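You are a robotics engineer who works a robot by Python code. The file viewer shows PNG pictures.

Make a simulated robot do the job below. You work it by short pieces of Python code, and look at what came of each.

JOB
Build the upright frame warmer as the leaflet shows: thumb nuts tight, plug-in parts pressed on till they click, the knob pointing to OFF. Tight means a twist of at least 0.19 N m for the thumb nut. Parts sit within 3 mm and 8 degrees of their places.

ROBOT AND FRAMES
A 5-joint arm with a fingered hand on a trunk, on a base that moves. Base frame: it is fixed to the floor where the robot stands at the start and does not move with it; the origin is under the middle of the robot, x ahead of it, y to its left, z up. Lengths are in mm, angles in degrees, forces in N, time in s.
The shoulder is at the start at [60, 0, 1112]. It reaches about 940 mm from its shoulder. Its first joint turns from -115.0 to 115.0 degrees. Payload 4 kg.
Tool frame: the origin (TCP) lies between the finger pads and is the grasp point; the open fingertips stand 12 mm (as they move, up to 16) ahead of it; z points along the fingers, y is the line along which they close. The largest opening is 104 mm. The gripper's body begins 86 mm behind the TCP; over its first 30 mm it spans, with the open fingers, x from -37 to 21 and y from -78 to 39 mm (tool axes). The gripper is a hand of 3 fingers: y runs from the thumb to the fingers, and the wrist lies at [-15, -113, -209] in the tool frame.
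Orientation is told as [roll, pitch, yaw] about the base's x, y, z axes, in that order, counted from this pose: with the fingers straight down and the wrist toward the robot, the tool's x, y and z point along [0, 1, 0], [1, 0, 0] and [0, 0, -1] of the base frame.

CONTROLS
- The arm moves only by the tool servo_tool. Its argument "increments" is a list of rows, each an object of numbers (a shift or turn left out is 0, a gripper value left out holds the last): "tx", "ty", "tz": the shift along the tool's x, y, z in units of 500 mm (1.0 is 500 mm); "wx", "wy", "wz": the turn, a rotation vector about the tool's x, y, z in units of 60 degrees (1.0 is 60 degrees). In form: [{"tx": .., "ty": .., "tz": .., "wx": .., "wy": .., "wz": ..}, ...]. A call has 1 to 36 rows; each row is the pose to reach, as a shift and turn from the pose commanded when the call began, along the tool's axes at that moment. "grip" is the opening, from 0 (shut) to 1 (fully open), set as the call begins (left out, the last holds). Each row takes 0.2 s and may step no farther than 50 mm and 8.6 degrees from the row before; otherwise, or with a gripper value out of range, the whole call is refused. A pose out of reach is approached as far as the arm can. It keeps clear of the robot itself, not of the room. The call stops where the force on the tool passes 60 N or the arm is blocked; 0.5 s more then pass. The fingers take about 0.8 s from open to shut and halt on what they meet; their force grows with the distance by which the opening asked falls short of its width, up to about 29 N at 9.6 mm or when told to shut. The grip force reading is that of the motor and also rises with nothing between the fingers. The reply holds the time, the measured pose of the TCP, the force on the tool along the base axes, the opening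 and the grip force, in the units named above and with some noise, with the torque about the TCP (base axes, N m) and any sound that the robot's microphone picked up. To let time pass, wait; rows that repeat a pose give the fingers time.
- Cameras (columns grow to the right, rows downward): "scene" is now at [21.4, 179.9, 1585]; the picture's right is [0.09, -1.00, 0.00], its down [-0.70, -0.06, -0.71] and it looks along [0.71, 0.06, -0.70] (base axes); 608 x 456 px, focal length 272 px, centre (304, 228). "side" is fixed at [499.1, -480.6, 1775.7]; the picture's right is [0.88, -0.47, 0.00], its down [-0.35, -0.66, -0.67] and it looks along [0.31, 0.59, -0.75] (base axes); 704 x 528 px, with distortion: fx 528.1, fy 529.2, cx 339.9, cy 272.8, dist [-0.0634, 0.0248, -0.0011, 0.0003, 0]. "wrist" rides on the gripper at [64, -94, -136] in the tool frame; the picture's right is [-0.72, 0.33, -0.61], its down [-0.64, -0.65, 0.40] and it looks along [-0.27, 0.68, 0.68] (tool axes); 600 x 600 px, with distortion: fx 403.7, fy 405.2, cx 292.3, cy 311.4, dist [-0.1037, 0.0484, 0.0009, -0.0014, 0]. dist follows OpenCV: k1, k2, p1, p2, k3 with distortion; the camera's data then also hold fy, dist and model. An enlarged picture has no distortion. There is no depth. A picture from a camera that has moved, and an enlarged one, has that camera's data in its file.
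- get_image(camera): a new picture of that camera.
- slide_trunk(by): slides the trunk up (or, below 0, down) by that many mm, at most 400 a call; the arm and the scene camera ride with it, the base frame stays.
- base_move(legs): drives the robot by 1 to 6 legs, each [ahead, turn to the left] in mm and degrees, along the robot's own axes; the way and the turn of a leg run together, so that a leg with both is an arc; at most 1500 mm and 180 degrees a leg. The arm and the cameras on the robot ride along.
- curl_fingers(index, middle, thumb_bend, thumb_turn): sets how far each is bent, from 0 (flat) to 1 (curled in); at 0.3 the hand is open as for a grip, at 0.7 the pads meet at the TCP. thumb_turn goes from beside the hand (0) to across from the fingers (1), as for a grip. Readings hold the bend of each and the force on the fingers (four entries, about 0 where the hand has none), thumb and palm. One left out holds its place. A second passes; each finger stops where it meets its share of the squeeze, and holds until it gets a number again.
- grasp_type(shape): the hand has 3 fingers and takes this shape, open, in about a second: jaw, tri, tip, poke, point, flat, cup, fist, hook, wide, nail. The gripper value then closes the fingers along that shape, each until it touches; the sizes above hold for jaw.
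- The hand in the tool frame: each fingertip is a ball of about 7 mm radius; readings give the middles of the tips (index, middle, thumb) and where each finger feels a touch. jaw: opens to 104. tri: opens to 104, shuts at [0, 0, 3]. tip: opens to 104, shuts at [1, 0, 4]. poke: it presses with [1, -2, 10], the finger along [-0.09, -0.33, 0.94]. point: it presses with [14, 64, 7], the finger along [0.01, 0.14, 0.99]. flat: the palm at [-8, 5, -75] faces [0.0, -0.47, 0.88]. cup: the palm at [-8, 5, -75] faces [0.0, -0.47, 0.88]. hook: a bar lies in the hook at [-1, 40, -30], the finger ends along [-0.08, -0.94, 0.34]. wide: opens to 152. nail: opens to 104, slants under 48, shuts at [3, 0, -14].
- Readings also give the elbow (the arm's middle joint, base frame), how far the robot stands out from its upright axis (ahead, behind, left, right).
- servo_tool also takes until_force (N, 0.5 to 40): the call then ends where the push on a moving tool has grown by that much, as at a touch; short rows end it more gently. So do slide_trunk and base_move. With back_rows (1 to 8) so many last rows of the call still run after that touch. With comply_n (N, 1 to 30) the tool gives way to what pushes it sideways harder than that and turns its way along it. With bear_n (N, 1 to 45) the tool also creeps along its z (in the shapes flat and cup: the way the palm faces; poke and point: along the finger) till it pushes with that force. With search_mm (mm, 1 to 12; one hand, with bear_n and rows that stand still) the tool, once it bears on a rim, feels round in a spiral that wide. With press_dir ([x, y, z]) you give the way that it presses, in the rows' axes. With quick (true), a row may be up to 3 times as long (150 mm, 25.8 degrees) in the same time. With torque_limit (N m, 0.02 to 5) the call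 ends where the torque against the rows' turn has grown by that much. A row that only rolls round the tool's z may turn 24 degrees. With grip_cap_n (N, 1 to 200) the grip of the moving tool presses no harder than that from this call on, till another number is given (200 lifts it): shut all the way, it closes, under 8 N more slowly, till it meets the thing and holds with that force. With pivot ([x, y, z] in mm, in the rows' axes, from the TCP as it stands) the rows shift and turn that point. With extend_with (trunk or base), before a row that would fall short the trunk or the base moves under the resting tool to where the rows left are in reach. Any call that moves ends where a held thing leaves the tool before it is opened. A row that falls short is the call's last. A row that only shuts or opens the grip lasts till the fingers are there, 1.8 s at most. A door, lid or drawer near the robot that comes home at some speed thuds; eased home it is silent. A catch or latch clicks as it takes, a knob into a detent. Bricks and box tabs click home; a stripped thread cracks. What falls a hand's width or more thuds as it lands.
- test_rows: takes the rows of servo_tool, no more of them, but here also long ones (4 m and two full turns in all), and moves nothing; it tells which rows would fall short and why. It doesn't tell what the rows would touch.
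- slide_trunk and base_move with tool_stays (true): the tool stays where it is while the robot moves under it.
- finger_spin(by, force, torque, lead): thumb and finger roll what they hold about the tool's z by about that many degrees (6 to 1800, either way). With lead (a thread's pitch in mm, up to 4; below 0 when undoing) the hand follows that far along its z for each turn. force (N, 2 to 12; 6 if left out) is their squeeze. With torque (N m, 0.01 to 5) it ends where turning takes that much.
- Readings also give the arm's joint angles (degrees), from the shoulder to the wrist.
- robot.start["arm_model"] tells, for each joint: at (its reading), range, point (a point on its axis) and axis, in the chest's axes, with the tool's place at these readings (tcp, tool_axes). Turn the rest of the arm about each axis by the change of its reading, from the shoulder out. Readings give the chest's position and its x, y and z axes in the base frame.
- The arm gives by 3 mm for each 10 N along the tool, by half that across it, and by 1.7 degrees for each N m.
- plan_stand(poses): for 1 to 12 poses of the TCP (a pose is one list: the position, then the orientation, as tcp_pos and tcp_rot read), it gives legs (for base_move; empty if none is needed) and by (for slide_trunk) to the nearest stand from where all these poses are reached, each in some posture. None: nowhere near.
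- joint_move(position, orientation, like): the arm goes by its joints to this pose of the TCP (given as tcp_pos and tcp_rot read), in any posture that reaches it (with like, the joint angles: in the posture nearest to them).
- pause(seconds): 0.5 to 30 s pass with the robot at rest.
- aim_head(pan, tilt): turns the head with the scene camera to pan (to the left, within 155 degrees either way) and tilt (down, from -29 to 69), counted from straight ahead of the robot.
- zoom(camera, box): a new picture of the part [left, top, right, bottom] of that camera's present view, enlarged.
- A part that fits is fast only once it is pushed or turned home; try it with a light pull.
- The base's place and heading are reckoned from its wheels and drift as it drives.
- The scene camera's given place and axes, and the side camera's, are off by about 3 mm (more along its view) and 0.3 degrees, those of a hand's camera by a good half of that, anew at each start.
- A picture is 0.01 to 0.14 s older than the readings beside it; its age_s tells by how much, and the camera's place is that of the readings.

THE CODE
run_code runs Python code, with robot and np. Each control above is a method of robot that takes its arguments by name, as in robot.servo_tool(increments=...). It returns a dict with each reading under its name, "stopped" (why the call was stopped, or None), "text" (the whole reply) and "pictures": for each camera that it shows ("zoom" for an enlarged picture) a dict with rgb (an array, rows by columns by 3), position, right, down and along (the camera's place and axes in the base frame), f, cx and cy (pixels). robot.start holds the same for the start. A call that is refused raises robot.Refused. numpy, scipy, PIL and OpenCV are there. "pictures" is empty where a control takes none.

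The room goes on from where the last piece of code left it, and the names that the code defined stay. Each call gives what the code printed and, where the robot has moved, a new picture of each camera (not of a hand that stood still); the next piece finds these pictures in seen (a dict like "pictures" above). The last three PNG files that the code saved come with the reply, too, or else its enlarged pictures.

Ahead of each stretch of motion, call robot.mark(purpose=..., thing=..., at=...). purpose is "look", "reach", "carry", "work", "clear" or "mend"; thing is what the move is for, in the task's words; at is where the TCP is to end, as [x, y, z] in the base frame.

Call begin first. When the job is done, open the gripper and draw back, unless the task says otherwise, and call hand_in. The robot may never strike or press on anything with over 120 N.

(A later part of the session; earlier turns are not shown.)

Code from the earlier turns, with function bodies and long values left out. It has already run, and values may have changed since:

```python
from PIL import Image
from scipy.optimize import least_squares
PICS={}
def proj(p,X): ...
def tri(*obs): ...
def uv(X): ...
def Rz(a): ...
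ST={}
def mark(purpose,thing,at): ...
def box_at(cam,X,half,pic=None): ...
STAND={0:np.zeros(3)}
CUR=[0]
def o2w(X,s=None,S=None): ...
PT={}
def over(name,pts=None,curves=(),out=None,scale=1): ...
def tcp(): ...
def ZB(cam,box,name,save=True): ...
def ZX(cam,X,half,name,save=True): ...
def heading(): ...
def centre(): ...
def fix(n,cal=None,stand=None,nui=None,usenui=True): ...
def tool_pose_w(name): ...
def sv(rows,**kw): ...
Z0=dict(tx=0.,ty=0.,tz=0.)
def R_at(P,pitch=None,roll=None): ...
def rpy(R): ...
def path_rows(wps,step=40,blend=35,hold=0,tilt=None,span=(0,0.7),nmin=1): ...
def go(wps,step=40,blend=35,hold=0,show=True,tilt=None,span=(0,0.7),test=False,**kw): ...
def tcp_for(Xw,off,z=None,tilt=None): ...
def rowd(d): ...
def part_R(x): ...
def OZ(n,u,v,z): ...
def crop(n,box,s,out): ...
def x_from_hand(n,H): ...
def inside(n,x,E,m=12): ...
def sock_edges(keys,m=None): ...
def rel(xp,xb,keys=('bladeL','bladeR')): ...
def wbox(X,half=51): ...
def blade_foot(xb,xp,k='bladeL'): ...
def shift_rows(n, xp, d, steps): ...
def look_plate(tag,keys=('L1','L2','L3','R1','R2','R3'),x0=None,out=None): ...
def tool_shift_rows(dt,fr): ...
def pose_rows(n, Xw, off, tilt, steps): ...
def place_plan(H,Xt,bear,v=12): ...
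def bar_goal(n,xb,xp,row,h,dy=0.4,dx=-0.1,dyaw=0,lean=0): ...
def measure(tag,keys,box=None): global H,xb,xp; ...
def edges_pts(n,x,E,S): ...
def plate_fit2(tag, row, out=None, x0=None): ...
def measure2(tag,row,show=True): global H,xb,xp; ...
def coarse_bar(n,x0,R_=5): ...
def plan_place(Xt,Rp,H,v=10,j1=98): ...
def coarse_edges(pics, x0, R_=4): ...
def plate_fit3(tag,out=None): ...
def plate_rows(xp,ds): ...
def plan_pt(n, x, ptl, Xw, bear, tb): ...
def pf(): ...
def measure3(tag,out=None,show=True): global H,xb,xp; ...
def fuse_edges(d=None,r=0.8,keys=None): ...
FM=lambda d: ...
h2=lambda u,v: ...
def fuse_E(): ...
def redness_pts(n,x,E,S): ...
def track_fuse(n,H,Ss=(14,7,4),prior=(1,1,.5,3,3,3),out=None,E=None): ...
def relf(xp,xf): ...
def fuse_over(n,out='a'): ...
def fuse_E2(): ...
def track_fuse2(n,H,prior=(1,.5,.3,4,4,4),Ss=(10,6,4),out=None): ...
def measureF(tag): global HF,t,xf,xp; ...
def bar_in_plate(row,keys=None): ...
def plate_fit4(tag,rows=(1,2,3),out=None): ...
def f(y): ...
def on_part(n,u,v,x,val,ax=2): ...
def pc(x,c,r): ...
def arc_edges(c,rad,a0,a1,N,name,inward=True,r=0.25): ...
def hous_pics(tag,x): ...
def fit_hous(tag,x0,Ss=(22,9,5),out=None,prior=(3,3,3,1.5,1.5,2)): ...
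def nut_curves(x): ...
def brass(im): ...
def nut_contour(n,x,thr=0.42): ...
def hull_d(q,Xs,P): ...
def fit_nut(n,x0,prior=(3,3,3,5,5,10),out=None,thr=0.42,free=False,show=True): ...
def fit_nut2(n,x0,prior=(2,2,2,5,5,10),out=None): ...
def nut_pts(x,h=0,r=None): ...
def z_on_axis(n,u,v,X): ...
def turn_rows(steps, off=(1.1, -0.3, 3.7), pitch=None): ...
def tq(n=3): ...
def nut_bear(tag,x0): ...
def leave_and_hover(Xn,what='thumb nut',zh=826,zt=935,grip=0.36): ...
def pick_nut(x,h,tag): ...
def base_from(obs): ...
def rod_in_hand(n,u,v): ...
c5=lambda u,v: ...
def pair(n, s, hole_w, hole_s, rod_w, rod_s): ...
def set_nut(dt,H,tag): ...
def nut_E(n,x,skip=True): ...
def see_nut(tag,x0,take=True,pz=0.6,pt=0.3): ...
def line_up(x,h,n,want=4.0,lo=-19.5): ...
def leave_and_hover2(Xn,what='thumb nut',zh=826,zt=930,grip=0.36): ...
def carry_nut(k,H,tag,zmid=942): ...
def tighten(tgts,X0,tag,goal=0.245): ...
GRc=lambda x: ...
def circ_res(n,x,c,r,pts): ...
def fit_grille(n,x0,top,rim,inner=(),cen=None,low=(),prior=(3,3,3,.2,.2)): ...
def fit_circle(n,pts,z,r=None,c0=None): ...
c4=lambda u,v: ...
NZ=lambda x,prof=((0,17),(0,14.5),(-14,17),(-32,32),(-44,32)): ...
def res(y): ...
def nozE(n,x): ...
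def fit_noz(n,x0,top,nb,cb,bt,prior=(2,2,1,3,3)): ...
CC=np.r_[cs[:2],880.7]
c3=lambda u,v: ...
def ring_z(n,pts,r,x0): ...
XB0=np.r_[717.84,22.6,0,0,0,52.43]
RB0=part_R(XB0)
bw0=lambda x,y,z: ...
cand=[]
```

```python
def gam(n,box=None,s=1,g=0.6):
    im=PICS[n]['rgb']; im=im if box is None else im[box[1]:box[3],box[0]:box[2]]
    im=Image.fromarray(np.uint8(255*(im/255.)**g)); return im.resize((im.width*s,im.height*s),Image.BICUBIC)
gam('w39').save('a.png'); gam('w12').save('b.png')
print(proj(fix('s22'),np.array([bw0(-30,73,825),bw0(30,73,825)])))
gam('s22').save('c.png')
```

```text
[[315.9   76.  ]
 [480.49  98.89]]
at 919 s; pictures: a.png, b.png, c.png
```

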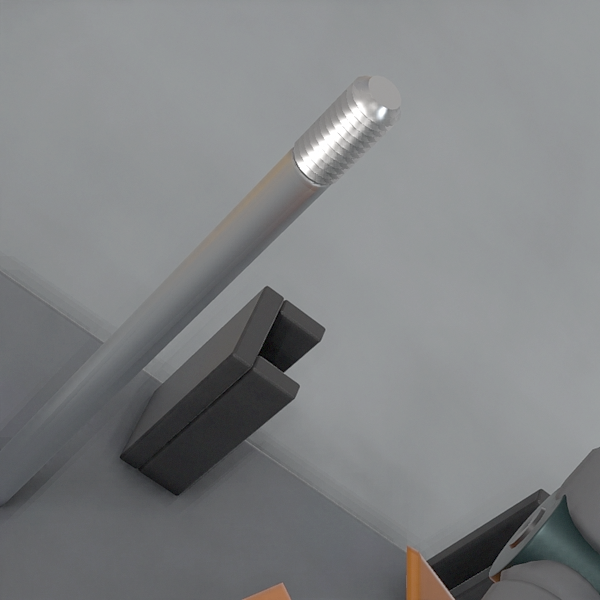

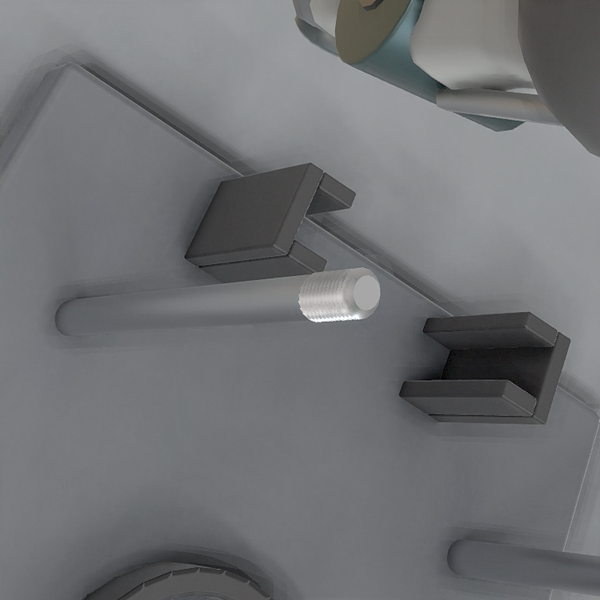

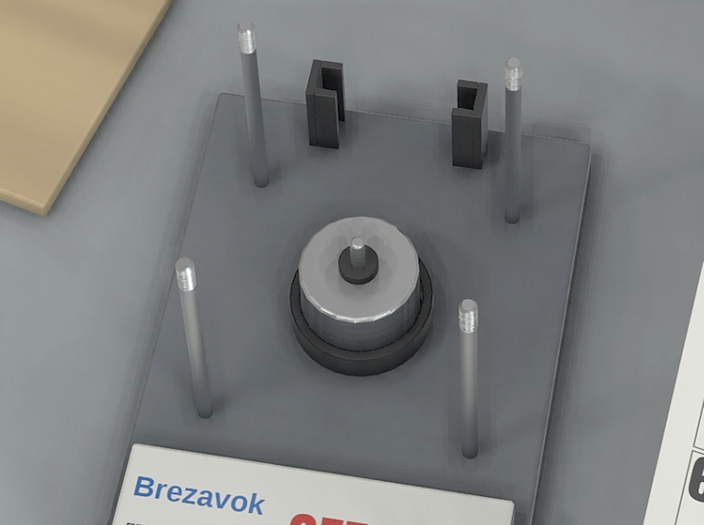

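```python
ZB_=792.7
def post_pts(y):
    xo,yf,yb,zt,t,L,cx=y[:7]
    return {'LTFL':(cx-xo,yf,zt),'LTBL':(cx-xo,yb,zt),'LTBw':(cx-xo+t,yb,zt),'LTFR':(cx-xo+L,yf,zt),'LTFRi':(cx-xo+L,yf+t,zt),'LTFi':(cx-xo+t,yf+t,zt),'LTBR':(cx-xo+L,yb,zt),'LTBRi':(cx-xo+L,yb-t,zt),'LBFL':(cx-xo,yf,ZB_),'LBFR':(cx-xo+L,yf,ZB_),
      'RTBR':(cx+xo,yb,zt),'RTFR':(cx+xo,yf,zt),'RTBL':(cx+xo-L,yb,zt),'RTBLi':(cx+xo-L,yb-t,zt),'RTFLi':(cx+xo-L,yf+t,zt),'RTFL':(cx+xo-L,yf,zt),'RBFL':(cx+xo-L,yf,ZB_),'RBFR':(cx+xo,yf,ZB_),
      'rBL':(-46,46,892.1),'rBR':(46,46,892.1),'rBL0':(-46,46,ZB_),'rBR0':(46,46,ZB_),'rFL':(-46,-46,892.1),'rFR':(46,-46,892.1)}
OB={'w39':dict(LTFL=(232,354),LTBL=(268,286),LTBw=(284,298),LTFR=(292,399),LTFRi=(300,385),LTFi=(260,356),LTBR=(326,329),LTBRi=(319,341),LBFL=(120,457),LBFR=(178,495),rBL=(385,93)),
 'w12':dict(LTFL=(274,245),LTBL=(310,163),LTBR=(356,193),LTBRi=(351,207),LBFL=(185,257),RTBR=(571,339),RTFR=(545,423),RTBL=(529,312),RTBLi=(523,327),RTFLi=(507,380),RTFL=(502,397),RBFL=(399,393),rBL=(366,293),rBL0=(72,317),rBR0=(463,558)),
 's22':dict(rBL=(246,26),rBR=(514,62),rBL0=(261,181),rBR0=(512,217),rFL=(185,263),rFR=(469,305),LTFL=(307,89),LTBL=(314,60),LBFL=(309,145),LBFR=(337,148),RTBR=(488,82),RTFR=(482,113),RBFR=(482,168),RBFL=(453,165))}
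def res(y):
    M=post_pts(y); out=[]
    for i,(n,o) in enumerate(OB.items()):
        q=fix(n); sc=q['f']/np.linalg.norm(bw0(0,73,825)-q['position'])
        out+=[(proj(q,bw0(*M[k])+y[7+3*i:10+3*i])-p)/sc/0.2 for k,p in o.items()]
    return np.r_[np.concatenate(out),y[7:]/1.5]
s=least_squares(res,np.r_[32,66,80,825,3,11,0,np.zeros(9)],loss='soft_l1'); print('xo,yf,yb,zt,t,L,cx',s.x[:7].round(2),s.x[7:].round(1),np.abs(s.fun[:-9]).mean()*.2); POST=s.x[:7]
Image.fromarray(PICS['w246filt']['rgb']).save('a.png'); Image.fromarray(PICS['w255filt']['rgb']).save('b.png')
p=robot.get_image(camera='scene')['pictures']['scene']
```

```text
xo,yf,yb,zt,t,L,cx [ 31.77  63.83  78.39 827.01   2.73  10.51   0.03] [-0.1 -0.4  0.2  0.1  0.  -0.2  0.2  0.2  0.2] 0.19812841020065755
at 919 s; pictures: a.png, b.png
```

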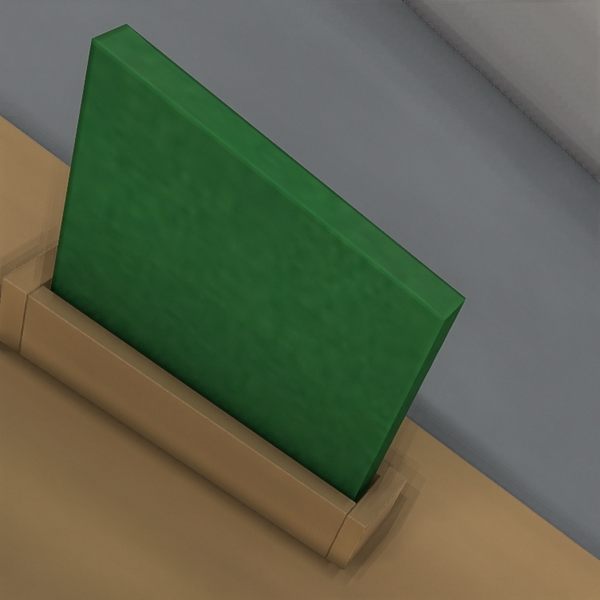

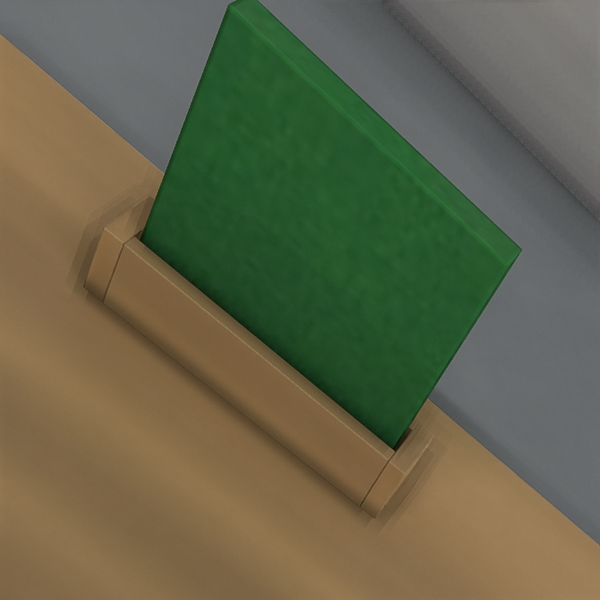

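```python
ZB('scene',[150,250,470,456],'c280',False); gam('c280',g=0.7).save('a.png')
ZB('side',[0,330,300,528],'s280',False); gam('s280',g=0.7).save('b.png')
ZB('scene',[440,200,608,326],'c280L',True)
print(ST['stands out'],uv(o2w(np.r_[centre(),0])),heading()+STAND[CUR[0]][2])
```

```text
[439.0, 286.0, 553.0, 326.0] [118.19   9.05   0.  ] -42.06411027579208
at 919 s; pictures: a.png, b.png, c280L.png
```

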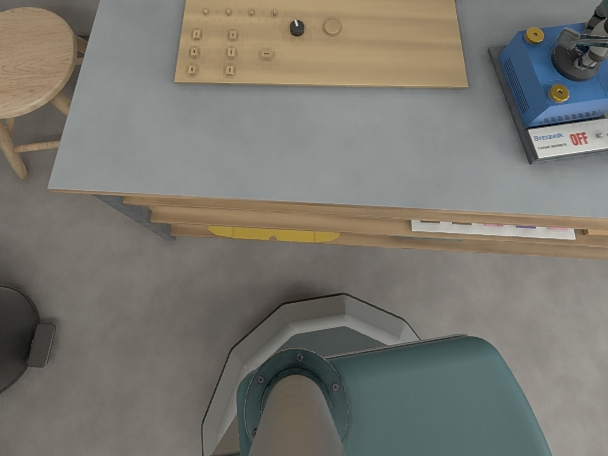

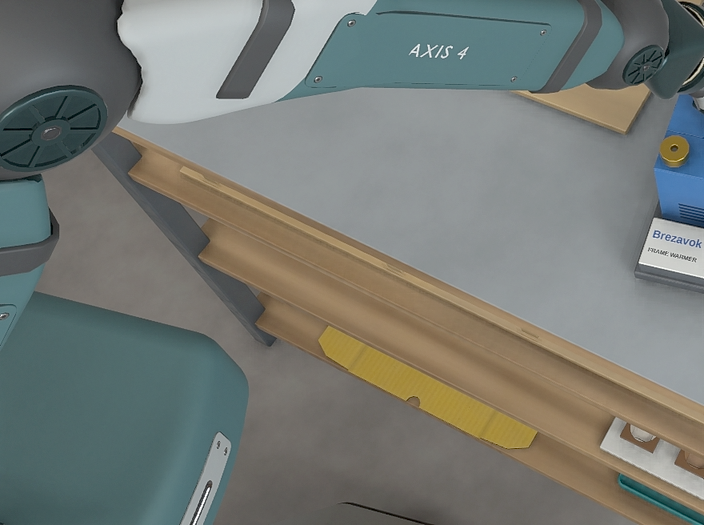

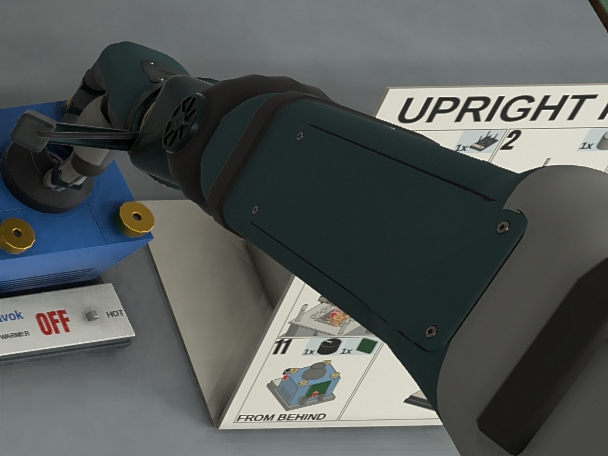

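```python
for nm,a,b in (('low shelf',(171,236),(257,324)),('foot',(172,240),(270,346)),('mid shelf',(151,222),(199,257)),('upper shelf',(123,203),(129,175)),('base vertex',(280,303),(343,503))):
    X,e=tri((fix('c280'),*a),(fix('s280'),*b)); print(nm,uv(X),e.round(1))
for z in (50,150,250): print(z,[uv(OZ('c280',*p,z))[:2].round() for p in ((345,293),(280,303),(232,347),(403,318))])
ZB('side',[340,330,460,510],'s280L',False)
for nm,a,b in (('leaflet top left',(387,87),(384,353)),('leaflet bottom left',(218,429),(351,494))):
    q=fix('side0'); X,e=tri((fix('c280L'),*a),(q,*b)); print(nm,uv(X),e.round(1))
print('foot plate',uv(OZ('c280L',137,201,778)),uv(OZ('c280L',216,428,778)))
```

```text
low shelf [-306.57  423.88   73.28] [0.3 0.3]
foot [-325.64  425.26  -29.74] [1.1 1.1]
mid shelf [-307.8   424.33  293.52] [1.8 1.8]
upper shelf [-311.79  425.94  507.35] [2.7 2.7]
base vertex [ -5.63 268.23 157.53] [1.9 1.9]
50 [array([160., 299.]), array([ -8., 272.]), array([-124.,  174.]), array([306., 246.])]
150 [array([152., 295.]), array([ -5., 270.]), array([-114.,  178.]), array([288., 245.])]
250 [array([143., 291.]), array([ -3., 268.]), array([-104.,  182.]), array([270., 245.])]
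leaflet top left [ 563.16  558.81 1041.72] [0.4 0.4]
leaflet bottom left [569.62 408.69 783.28] [1.2 1.2]
foot plate [567.11 600.34 778.  ] [571.57 409.31 778.  ]
at 919 s; pictures: 2078_zoom.png
```

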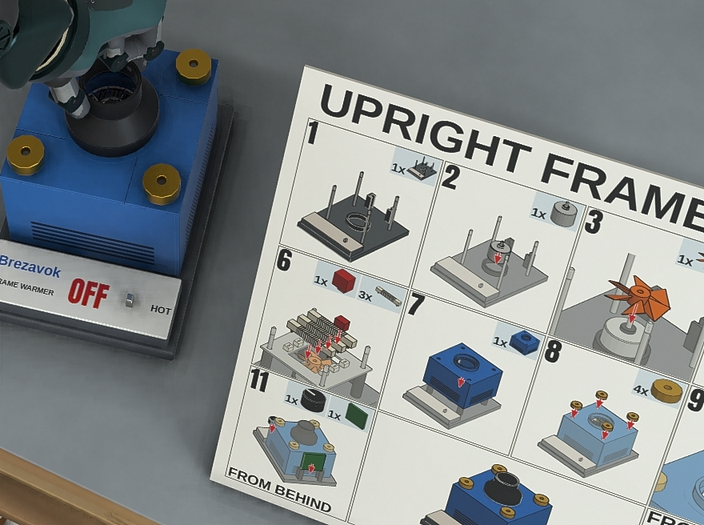

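```python
import inspect
print(ST)
ZX('side',PT['knob'],22,'s276knob')
ZX('scene',PT['knob'],22,'c276knob')
ZX('side',[700,-20,820],130,'s276w')
```

```text
{'stopped': None, 'text': "time: 918.6\ntcp_pos: [729.0, -56.2, 925.4]\ntcp_rot: [-0.1, -0.1, 6.2]\ncontact_force: [-0.5, 0.9, -3.2]\nmean force: [0.18, 0.9, -3.41]\nft_torque: [0.01, 0.0, 0.03]\ngripper_width: 33.7\ngrip_force: 14.9\nshape: tip\nbend: [0.57, 1.0, 0.56, 1.0]\nfinger forces: [13.0, 0.0, 0.0, 0.1, 12.7, 0.1]\nfingertips: [[0.0, 22.3, 3.3], [-9.1, -1.2, -58.9], [1.2, -26.0, 3.1]]\ntouch: [[-1.3, 18.9, 4.1], -, [-0.9, -20.8, 3.5]]\njoint angles: [-55.0, 35.0, 0.0, 102.0, 0.0, 5.8, 0.1]\nelbow: [349.8, -112.6, 1366.1]\njoints allow a turn about the tool's z of: [0.0, 0.0]\ntrunk travel left (down, up): [-625.0, 365.0]\nrobot x, y, heading: [86.1, -94.7, -48.6]\nstands out: [439.0, 286.0, 553.0, 326.0]\nchest position: [85.7, -93.8, 1112.8]\nchest axes: [[0.6597, -0.7515, -0.0001], [0.7515, 0.6597, -0.0006], [0.0005, 0.0003, 1.0]]\nhead pan, tilt: [82.1, 60.0]", 'time': 918.6, 'tcp_pos': [729.0, -56.2, 925.4], 'tcp_rot': [-0.1, -0.1, 6.2], 'contact_force': [-0.5, 0.9, -3.2], 'ft_torque': [0.01, 0.0, 0.03], 'gripper_width': 33.7, 'grip_force': 14.9, 'shape': 'tip', 'bend': [0.57, 1.0, 0.56, 1.0], 'finger forces': [13.0, 0.0, 0.0, 0.1, 12.7, 0.1], 'fingertips': [[0.0, 22.3, 3.3], [-9.1, -1.2, -58.9], [1.2, -26.0, 3.1]], 'joint angles': [-55.0, 35.0, 0.0, 102.0, 0.0, 5.8, 0.1], 'elbow': [349.8, -112.6, 1366.1], 'trunk travel left (down, up)': [-625.0, 365.0], 'robot x, y, heading': [86.1, -94.7, -48.6], 'stands out': [439.0, 286.0, 553.0, 326.0], 'chest position': [85.7, -93.8, 1112.8], 'chest axes': [[0.6597, -0.7515, -0.0001], [0.7515, 0.6597, -0.0006], [0.0005, 0.0003, 1.0]], 'head pan, tilt': [82.1, 60.0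], "joints allow a turn about the tool's z of": [0.0, 0.0], 'mean force': [0.18, 0.9, -3.41], 'touch': [[-1.3, 18.9, 4.1], None, [-0.9, -20.8, 3.5]], 'cut short': 'leg 1', 'stopped in row 9': "the force on the tool changed by as much as was asked; the commanded pose now lies on the row's line, as far along as the tool got", 'stopped in row 4': 'the held thing left the tool; the commanded pose is now the measured one', 'stopped in row 3': 'the held thing left the tool; the commanded pose is now the measured one', 'stopped in row 7': "the force on the tool changed by as much as was asked; the commanded pose now lies on the row's line, as far along as the tool got", 'heard': 'snap', 'stopped in row 10': "the force on the tool changed by as much as was asked; the commanded pose now lies on the row's line, as far along as the tool got", 'stopped in row 15': "the force on the tool changed by as much as was asked; the commanded pose now lies on the row's line, as far along as the tool got", 'stopped in row 5': "the force on the tool changed by as much as was asked; the commanded pose now lies on the row's line, as far along as the tool got", 'stopped in row 6': 'the held thing left the tool; the commanded pose is now the measured one', 'stopped in row 8': "the force on the tool changed by as much as was asked; the commanded pose now lies on the row's line, as far along as the tool got", 'stopped in row 13': "the force on the tool changed by as much as was asked; the commanded pose now lies on the row's line, as far along as the tool got", 'fingers rolled': 1160.0, 'strokes': 26, 'stopped in row 2': 'the held thing left the tool; the commanded pose is now the measured one', 'stopped in row 11': "the force on the tool changed by as much as was asked; the commanded pose now lies on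 the row's line, as far along as the tool got"}
at 919 s; pictures: s276knob.png, c276knob.png, s276w.png
```

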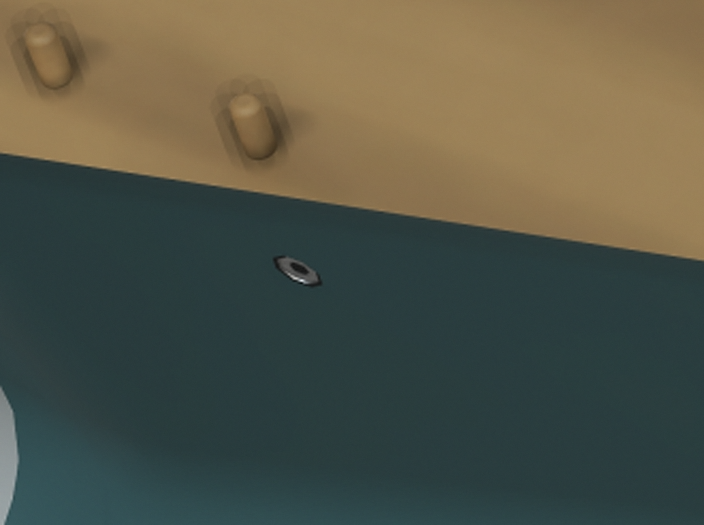

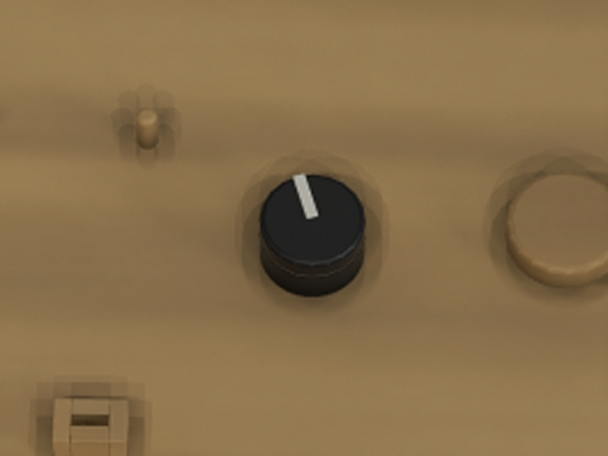

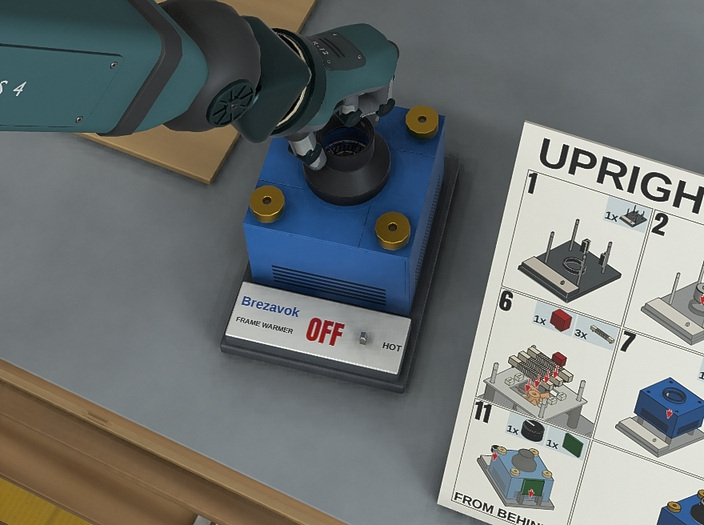

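```python
p=robot.get_image(camera='side')['pictures']['side']
Image.fromarray(p['rgb']).save('side_full.png')
b=box_at('side',np.array([700,-20,820.]),130); print(b)
sx=(b[2]-b[0])/704
def bx(x0,y0,x1,y1): return [b[0]+x0*sx,b[1]+y0*sx,b[0]+x1*sx,b[1]+y1*sx]
ZB('side',bx(440,385,660,550),'s277leaf')
ZB('side',bx(280,280,430,392),'s277shaft')
```

```text
[np.float64(189.46002013063492), np.float64(306.99498814151764), np.float64(449.4600201306349), np.float64(501.99498814151764)]
at 919 s; pictures: side_full.png, s277leaf.png, s277shaft.png
```

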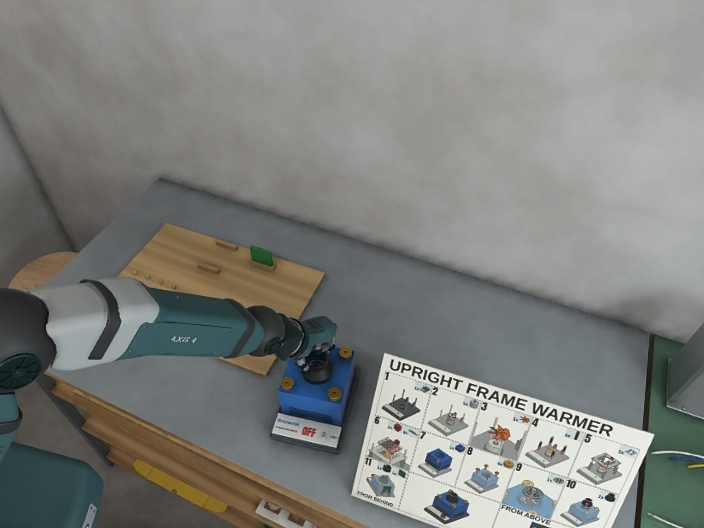

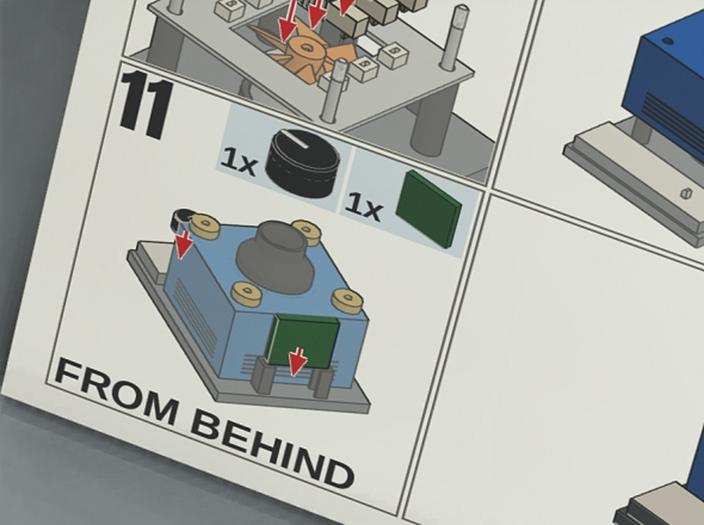

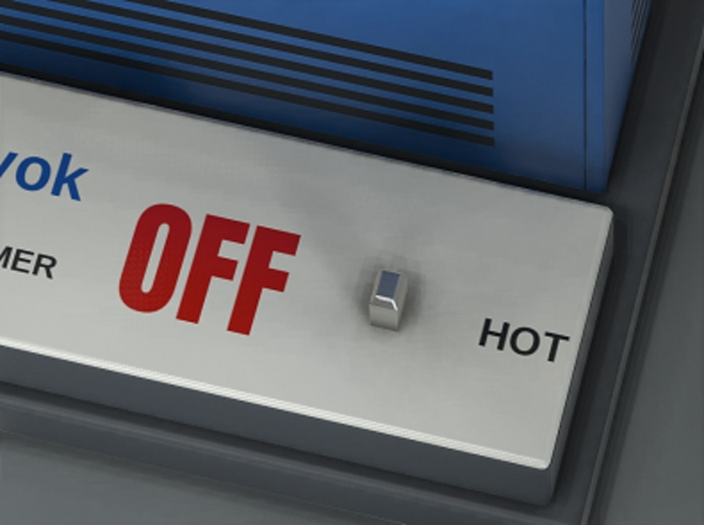

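```python
crop('c276knob',(240,150,390,310),5,'kc')
```

```text
at 919 s; pictures: kc.png
```

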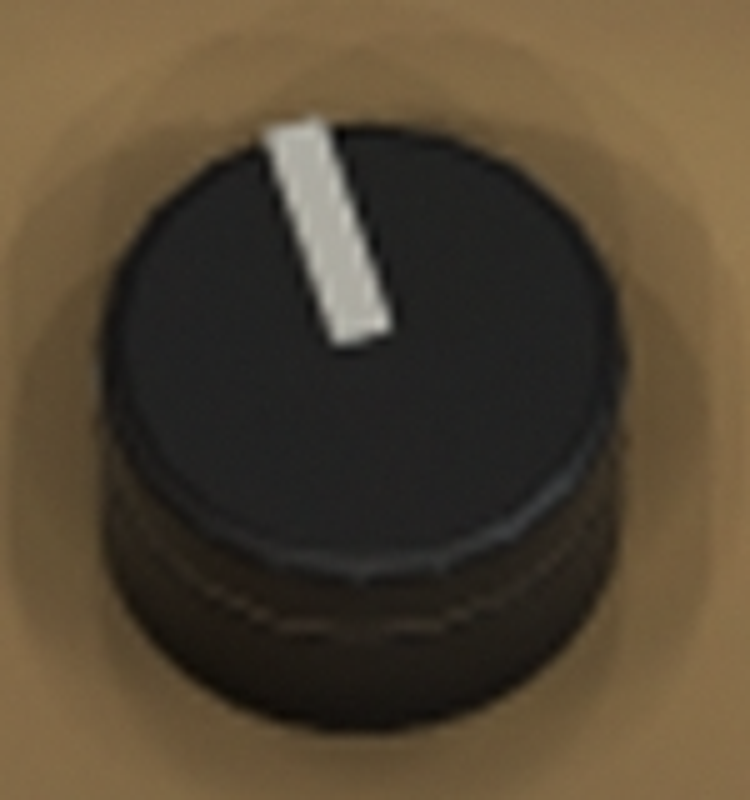

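```python
def cp(x,y,b=(240,150),s=5): return (b[0]+(x+0.5)/s-0.5,b[1]+(y+0.5)/s-0.5)
a=OZ('c276knob',*cp(362,338),799.5); b_=OZ('c276knob',*cp(294,123),799.5)
print(a,b_,np.degrees(np.arctan2(*(b_-a)[[1,0]])),np.linalg.norm(b_-a))
c=fit_circle('c276knob',[cp(*p) for p in [(100,350),(626,355),(365,122),(180,170),(540,170),(150,490),(360,585),(570,495)]],798.6)
print(PT['knob'],uv(PT['knob']))
Pk=tcp_for(np.r_[PT['knob'][:2],800],(0.7,-1,0),z=835); print(Pk, rpy(R_at(Pk)), tcp())
print(robot.test_rows(increments=path_rows([tcp()+[0,0,40],(tcp()+Pk)/2*[1,1,0]+[0,0,950],Pk+[0,0,40],Pk]))['text'])
print(uv(o2w(tcp())))
```

```text
[540.35 399.46 799.5 ] [547.25 409.36 799.5 ] 55.11273296486212 12.070022776925924
centre [540.35 399.45  12.53] res [-0.24 -0.16 -0.3   0.34  0.24 -0.01  0.16 -0.03]
[540.   400.32 799.15] [ 25.21 671.73 799.15]
[599.3  336.79 835.  ] [ 0.    0.   43.81] [728.72 -57.09 925.41]
every row is in reach
fingertips at the last pose, as now bent (base frame): [[616.0, 352.0, 833.0], [605.0, 328.0, 896.0], [580.0, 319.0, 834.0]]
[428.23 573.58 925.41]
at 919 s; pictures: scene, wrist, side
```

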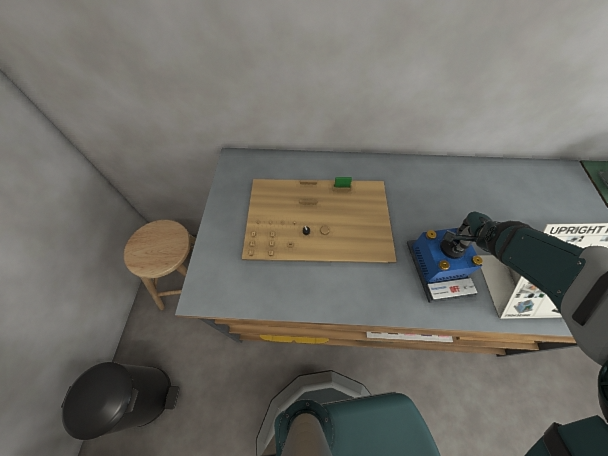

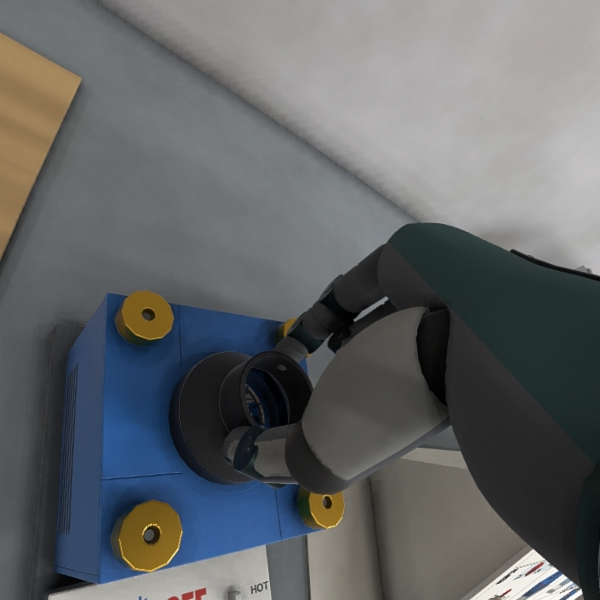

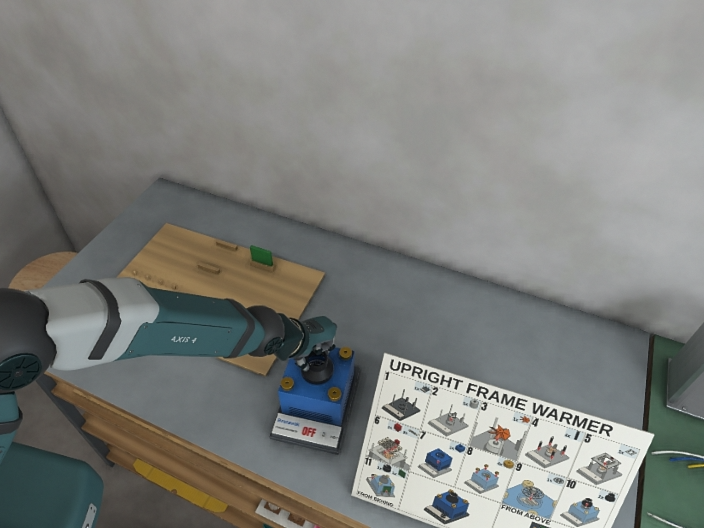

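```python
P0=tcp(); mark('clear','nozzle',P0+[0,0,36])
r=sv([Z0]*3+[rowd(np.array([0,0,z])) for z in (8,22,36)],grip=0.55)
KN=np.array([540.2,400.0,799.3])
Pk=tcp_for(KN,(0.7,-1,0),z=828)
mark('reach','knob',Pk-[0,0,27])
P0=tcp(); mid=P0*0.45+Pk*0.55; mid[2]=945
go([mid,Pk+[0,0,40],Pk],grip=0.38,hold=2)
ZX('wrist',KN,25,'w278knob'); ZX('side',KN,30,'s278knob')
```

```text
t=921.0 P=[728.83 -57.83 961.46] (read [731.2, -55.6, 961.2]) rot=[0.0, -0.2, 6.2] F=[0.3, -0.2, 0.4] T=[-0.02, 0.02, 0.0] w=58.3 g=0.0 ff=[0.0, 0.1, 0.1, 0.0, 0.1, 0.1] tips=[[-0.1, 35.8, 4.3], [-9.1, -4.1, -46.7], [-0.4, -36.3, 2.9]] stopped=None
t=924.1 P=[599.88 336.46 827.53] (read [598.5, 336.6, 827.6]) rot=[-0.1, 0.1, 44.0] F=[-0.8, -1.2, -0.3] T=[0.01, -0.01, 0.0] w=38.3 g=0.1 ff=[0.1, 0.0, 0.0, 0.0, 0.1, 0.1] tips=[[-0.1, 25.9, 4.3], [-9.1, -4.1, -46.7], [0.1, -28.8, 3.7]] stopped=None
   >> mean force: [-0.03, 0.31, 0.74]
   err [ 0.42  0.01 -0.47]
at 924 s; pictures: scene, wrist, side, w278knob.png, s278knob.png
```

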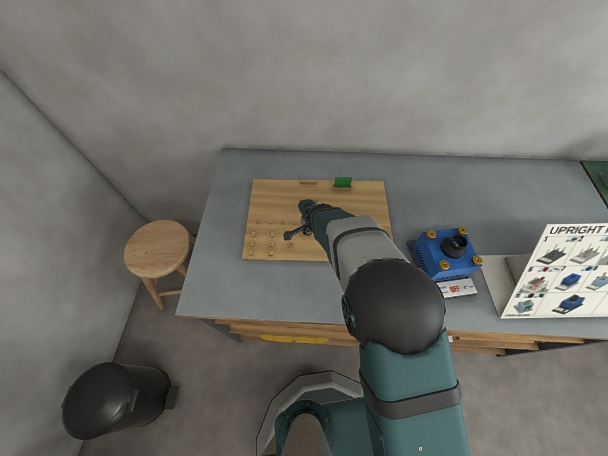

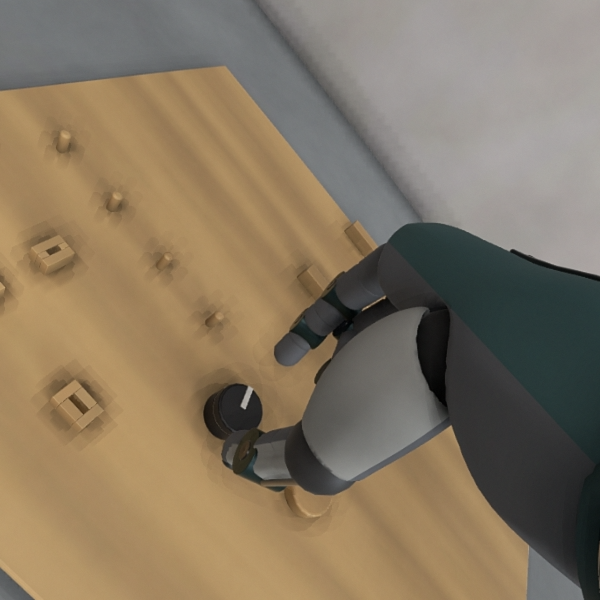

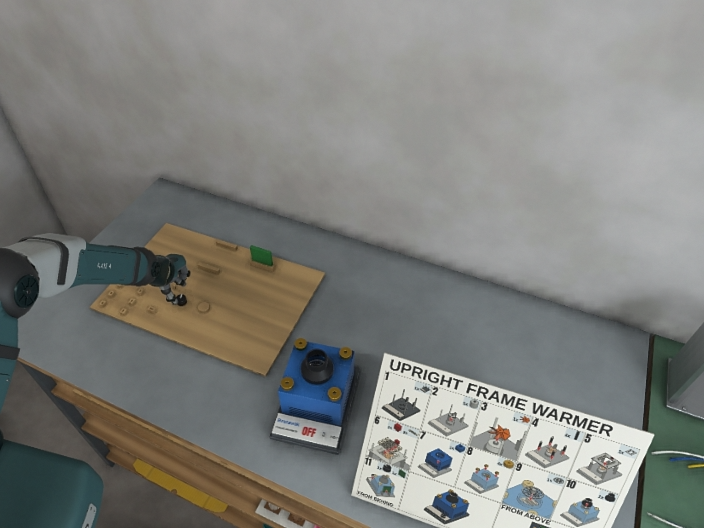

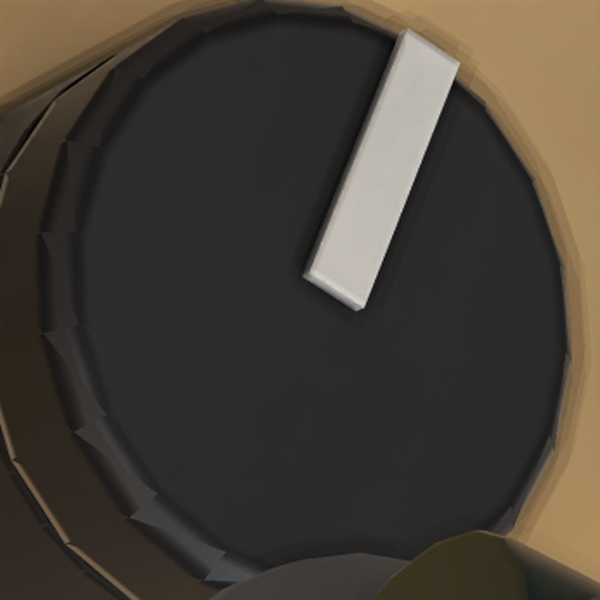

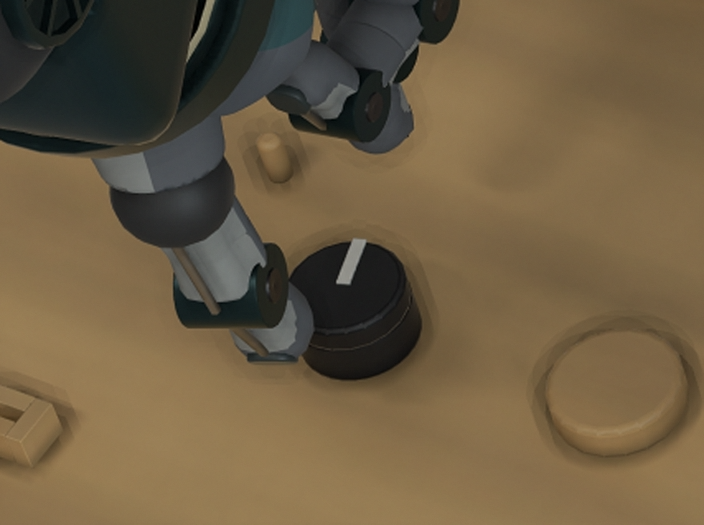

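```python
ZX('wrist',KN+[0,0,-4],51,'w279knob'); crop('s278knob',(270,220,450,400),4,'kc')
```

```text
at 924 s; pictures: w279knob.png, kc.png
```

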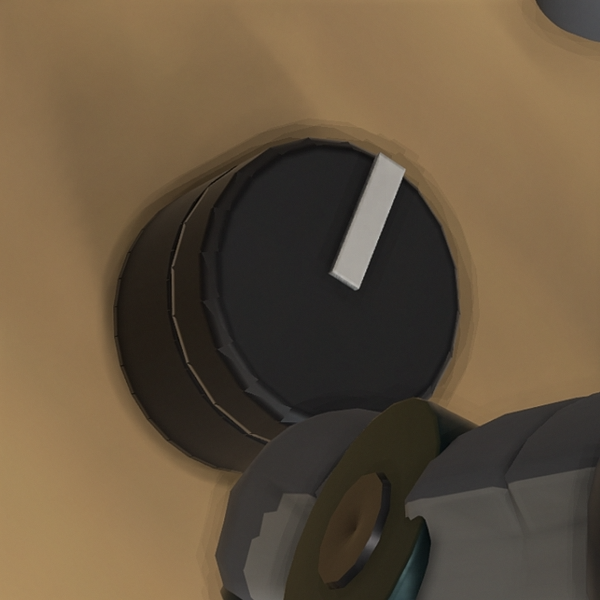

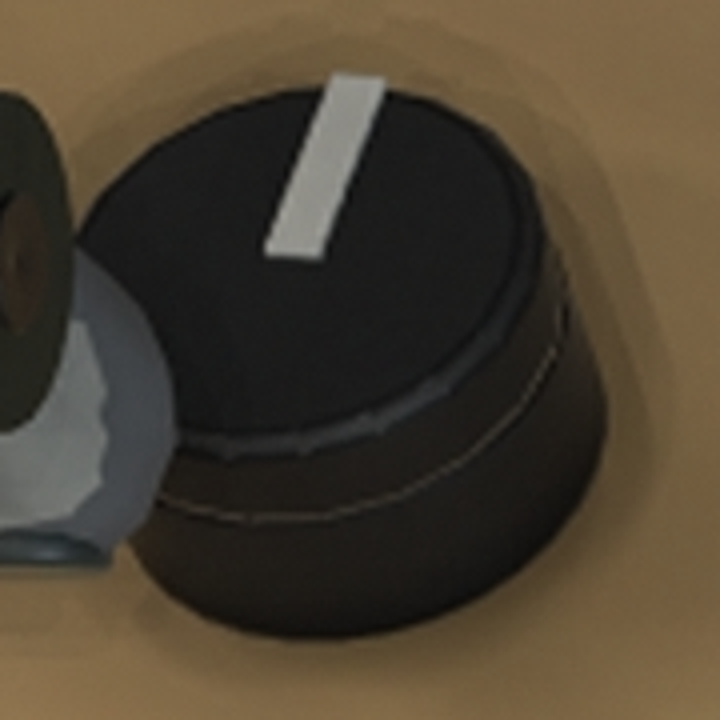

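```python
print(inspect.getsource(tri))
W={'il':(307,273),'ir':(364,308),'ol':(408,30),'or':(460,63)}
S_={'il':(264,250),'ir':(324,256),'ol':(335,73),'or':(387,77)}
Q={}
for k in W:
    Q[k]=tri([(fix('w278knob'),*W[k]),(fix('s278knob'),*cp(*S_[k],b=(270,220),s=4))]); print(k,Q[k])
```

```text
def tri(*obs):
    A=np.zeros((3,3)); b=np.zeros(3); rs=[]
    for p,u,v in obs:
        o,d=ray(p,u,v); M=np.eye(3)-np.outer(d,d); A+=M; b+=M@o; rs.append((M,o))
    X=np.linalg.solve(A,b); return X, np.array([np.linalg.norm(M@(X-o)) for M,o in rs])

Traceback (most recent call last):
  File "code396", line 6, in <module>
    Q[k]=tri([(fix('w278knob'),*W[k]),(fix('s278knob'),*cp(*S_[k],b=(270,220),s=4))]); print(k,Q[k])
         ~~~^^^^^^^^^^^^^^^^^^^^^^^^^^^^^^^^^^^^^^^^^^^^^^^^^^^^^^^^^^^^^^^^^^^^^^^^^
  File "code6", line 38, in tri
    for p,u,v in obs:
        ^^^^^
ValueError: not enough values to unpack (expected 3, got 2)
at 924 s; pictures: none, as the robot has not moved
```

```python
for k in W:
    Q[k]=tri((fix('w278knob'),*W[k]),(fix('s278knob'),*cp(*S_[k],b=(270,220),s=4))); print(k,Q[k])
zt=np.mean([Q[k][0][2] for k in Q]); print(zt)
for n,D in (('w278knob',W),('s278knob',{k:cp(*v,b=(270,220),s=4) for k,v in S_.items()})):
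    X={k:OZ(n,*D[k],zt) for k in D}; d=(X['ol']+X['or']-X['il']-X['ir'])/2
    print(n,(X['il']+X['ir'])/2,np.linalg.norm(d),np.degrees(np.arctan2(d[1],d[0])),np.linalg.norm(X['ol']-X['or']))
fit_circle('w279knob',[(118,300),(115,345),(128,393),(160,438),(200,464),(128,255),(150,220)],786.3)
fit_circle('w279knob',[(172,310),(176,268),(186,228),(210,186),(184,362),(206,402),(238,428)],794.3)
fit_circle('w279knob',[(262,153),(306,139),(345,143),(432,208),(455,260),(459,310),(448,365),(202,257),(203,302),(218,347),(245,387)],797.7)
```

```text
il (array([536.46, 398.23, 803.51]), array([1.74, 1.74]))
ir (array([539.07, 396.72, 803.15]), array([1.76, 1.76]))
ol (array([542.99, 407.64, 803.88]), array([1.66, 1.66]))
or (array([545.28, 406.16, 803.85]), array([1.68, 1.68]))
803.5968224839773
w278knob [539.32 398.58 803.6 ] 11.67685164842373 55.27859946928203 2.7345876371515305
s278knob [536.61 395.41 803.6 ] 11.854445281818759 56.6161898043464 2.7501542212348116
centre [540.02 398.51  12.48] res [-0.27  0.05  0.16  0.08 -0.12 -0.01  0.11]
centre [541.53 398.74  12.85] res [ 0.06 -0.24 -0.13  0.17  0.16  0.21 -0.22]
centre [542.26 399.41  12.59] res [ 0.02 -0.04 -0.12  0.05  0.12 -0.05 -0.01  0.04  0.12  0.01 -0.13]
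at 924 s; pictures: none, as the robot has not moved
```

```python
Cb=[(118,300),(115,345),(128,393),(160,438),(200,464),(128,255),(150,220)]
Cs=[(172,310),(176,268),(186,228),(210,186),(184,362),(206,402),(238,428)]
Ct=[(262,153),(306,139),(345,143),(432,208),(455,260),(459,310),(448,365),(202,257),(203,302),(218,347),(245,387)]
def res(y):
    return np.concatenate([[np.linalg.norm(OZ('w279knob',*p,z)[:2]-y[:2])-y[2] for p in C] for C,z in ((Cb,786.3),(Cs,y[3]),(Ct,y[4]))])
s=least_squares(res,[540,398.5,12.5,796,801]); print(s.x,s.fun.round(2))
for z in (802,802.5,803):
    X={k:OZ('w278knob',*W[k],z) for k in W}; d=(X['ol']+X['or']-X['il']-X['ir'])/2; e=d/np.linalg.norm(d); m=(X['il']+X['ir'])/2-np.r_[s.x[:2],z]
    print(z,'along',m@e,'across',np.cross(e,m)[2],'len',np.linalg.norm(d))
P,R=tool_pose_w('w279knob'); print(P,rpy(R),(np.r_[s.x[:2],802]-P)@R)
```

```text
[539.83 398.58  12.33 796.22 801.4 ] [-0.32  0.01  0.16  0.13 -0.01 -0.06  0.09 -0.03 -0.35 -0.23  0.12  0.15  0.3  -0.    0.14  0.09 -0.01  0.07  0.08 -0.14 -0.14  0.08  0.12 -0.04 -0.22]
802 along 0.5664287203809747 across -0.2845731807979184 len 11.793140896838361
802.5 along 0.2987737807800219 across -0.06288324737278425 len 11.756728192989987
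803 along 0.031118841179069465 across 0.15880668605235362 len 11.720315489141845
[541.79 400.39 827.53] [-0.28  0.05 50.54] [ 0.49 -2.62 25.53]
at 924 s; pictures: none, as the robot has not moved
```

```python
KN=np.array([539.83,398.58,802.0])
RO=15.0
SH=np.r_[np.array([715.7,21.8])+Rz(48.3-90)[:2,:2]@[35,-92.5],815]; print(SH,uv(SH))
ya=rpy(R_at(tcp_for(KN,(0.7,-1,0.8),tilt=[RO,0]),0,RO))[2]; yb=rpy(R_at(tcp_for(SH+[0,0,9],(0.7,-1,0.8),tilt=[RO,0]),0,RO))[2]
print(ya,yb,'pointer wanted on the board',138.3+ya-yb)
mark('reach','knob',tcp()+[0,0,-24.7])
r=sv(tool_shift_rows([-0.2,-1.6,24.7],[0.35,0.7,0.92,1.0]))
ZX('wrist',KN+[0,0,-4],51,'w280knob')
```

```text
[680.3  -70.55 815.  ] [480.41 486.82 815.  ]
23.607913686985423 -22.83029414318541 pointer wanted on the board 184.73820783017084
t=925.4 P=[598.68 336.35 804.8 ] (read [598.6, 335.4, 804.4]) rot=[0.0, 0.1, 44.0] F=[-0.3, 0.0, 0.1] T=[-0.02, 0.03, -0.03] w=38.3 g=0.2 ff=[0.0, 0.0, 0.1, 0.1, 0.0, 0.0] tips=[[-0.1, 25.9, 4.3], [-9.1, -4.1, -46.7], [0.1, -28.8, 3.7]] stopped=None
at 925 s; pictures: scene, wrist, side, w280knob.png
```

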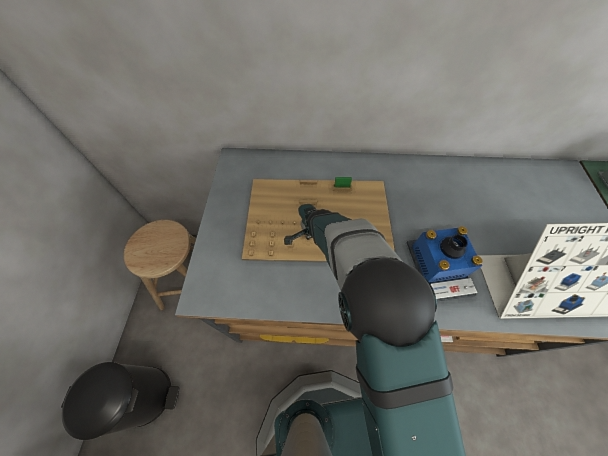

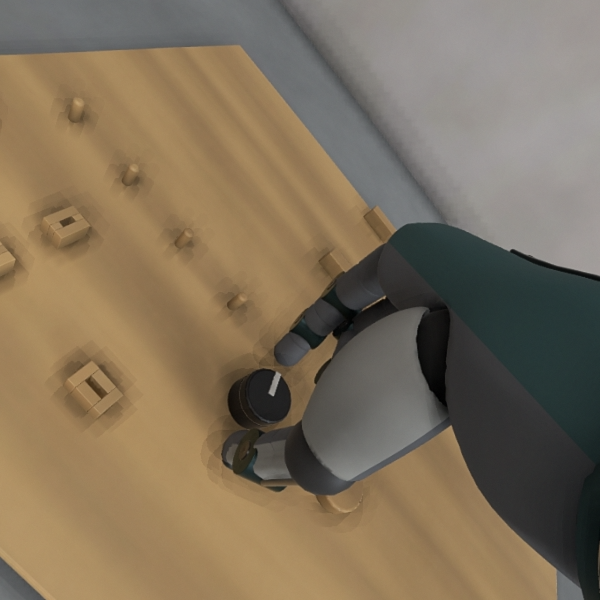

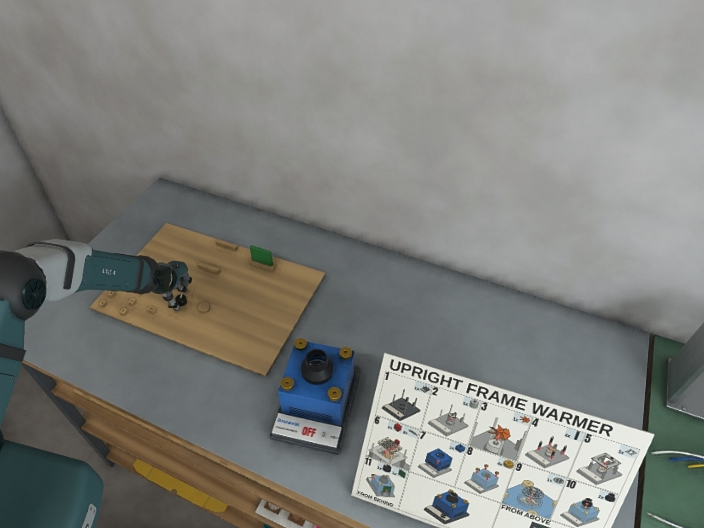

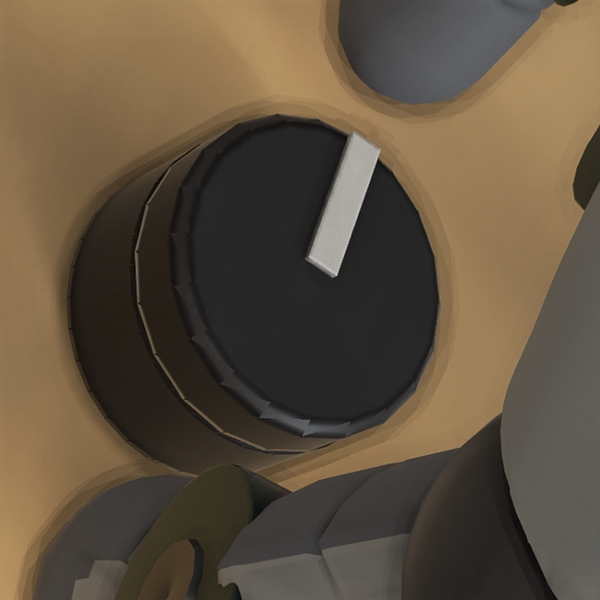

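```python
KM={'il':(-1.37,0.25,0.6),'ir':(1.37,0.25,0.6),'ol':(-1.37,12.0,0.6),'or':(1.37,12.0,0.6)}
def fit_knob(n,Wp,Cb,Cs,Ct,x0,prior=(3,3,0.3,0.3,0.3,20),out=True):
    x0=np.array(x0,float)
    def res(x):
        R=part_R(x); r=[(proj(fix(n),x[:3]+R@np.array(KM[k]))-Wp[k])/1.5 for k in Wp]
        r+=[circ_res(n,x,(0,0,z),12.33,C)/0.15 for C,z in ((Cb,-15.7),(Cs,-5.8),(Ct,-0.6)) if len(C)]
        return np.r_[np.concatenate(r),(x-x0)/np.array(prior)]
    s=least_squares(res,x0,loss='soft_l1'); x=s.x; P,R=tool_pose_w(n)
    print('knob',x.round(2),'rms',np.sqrt(np.mean(s.fun[:-6]**2)).round(2),'top in hand',((x[:3]-P)@R).round(2),'tool',rpy(R).round(1))
    if out: over(n,[x[:3]+part_R(x)@np.array(v) for v in KM.values()],[pc(x,(0,0,z),12.33) for z in (-15.7,-5.8,-0.6)],out='ko')
    return x
xk=fit_knob('w280knob',{'il':(309,257),'ir':(337,275),'ol':(355,131),'or':(380,150)},[(72,268),(68,322),(79,375),(106,425),(146,458),(88,220)],[(136,294),(137,245),(149,196),(153,354),(185,405),(226,438),(272,452)],[(234,128),(278,115),(322,121),(402,184),(426,236),(439,288),(435,345),(170,233),(174,286),(190,338),(220,384),(260,419),(303,436)],np.r_[KN,0,0,55.3])
```

```text
knob [533.19 397.51 806.6    6.69  -2.93  50.49] rms 16.39 top in hand [ 4.05 -6.76 -1.8 ] tool [-0.1  0.1 50.5]
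at 925 s; pictures: ko.png
```

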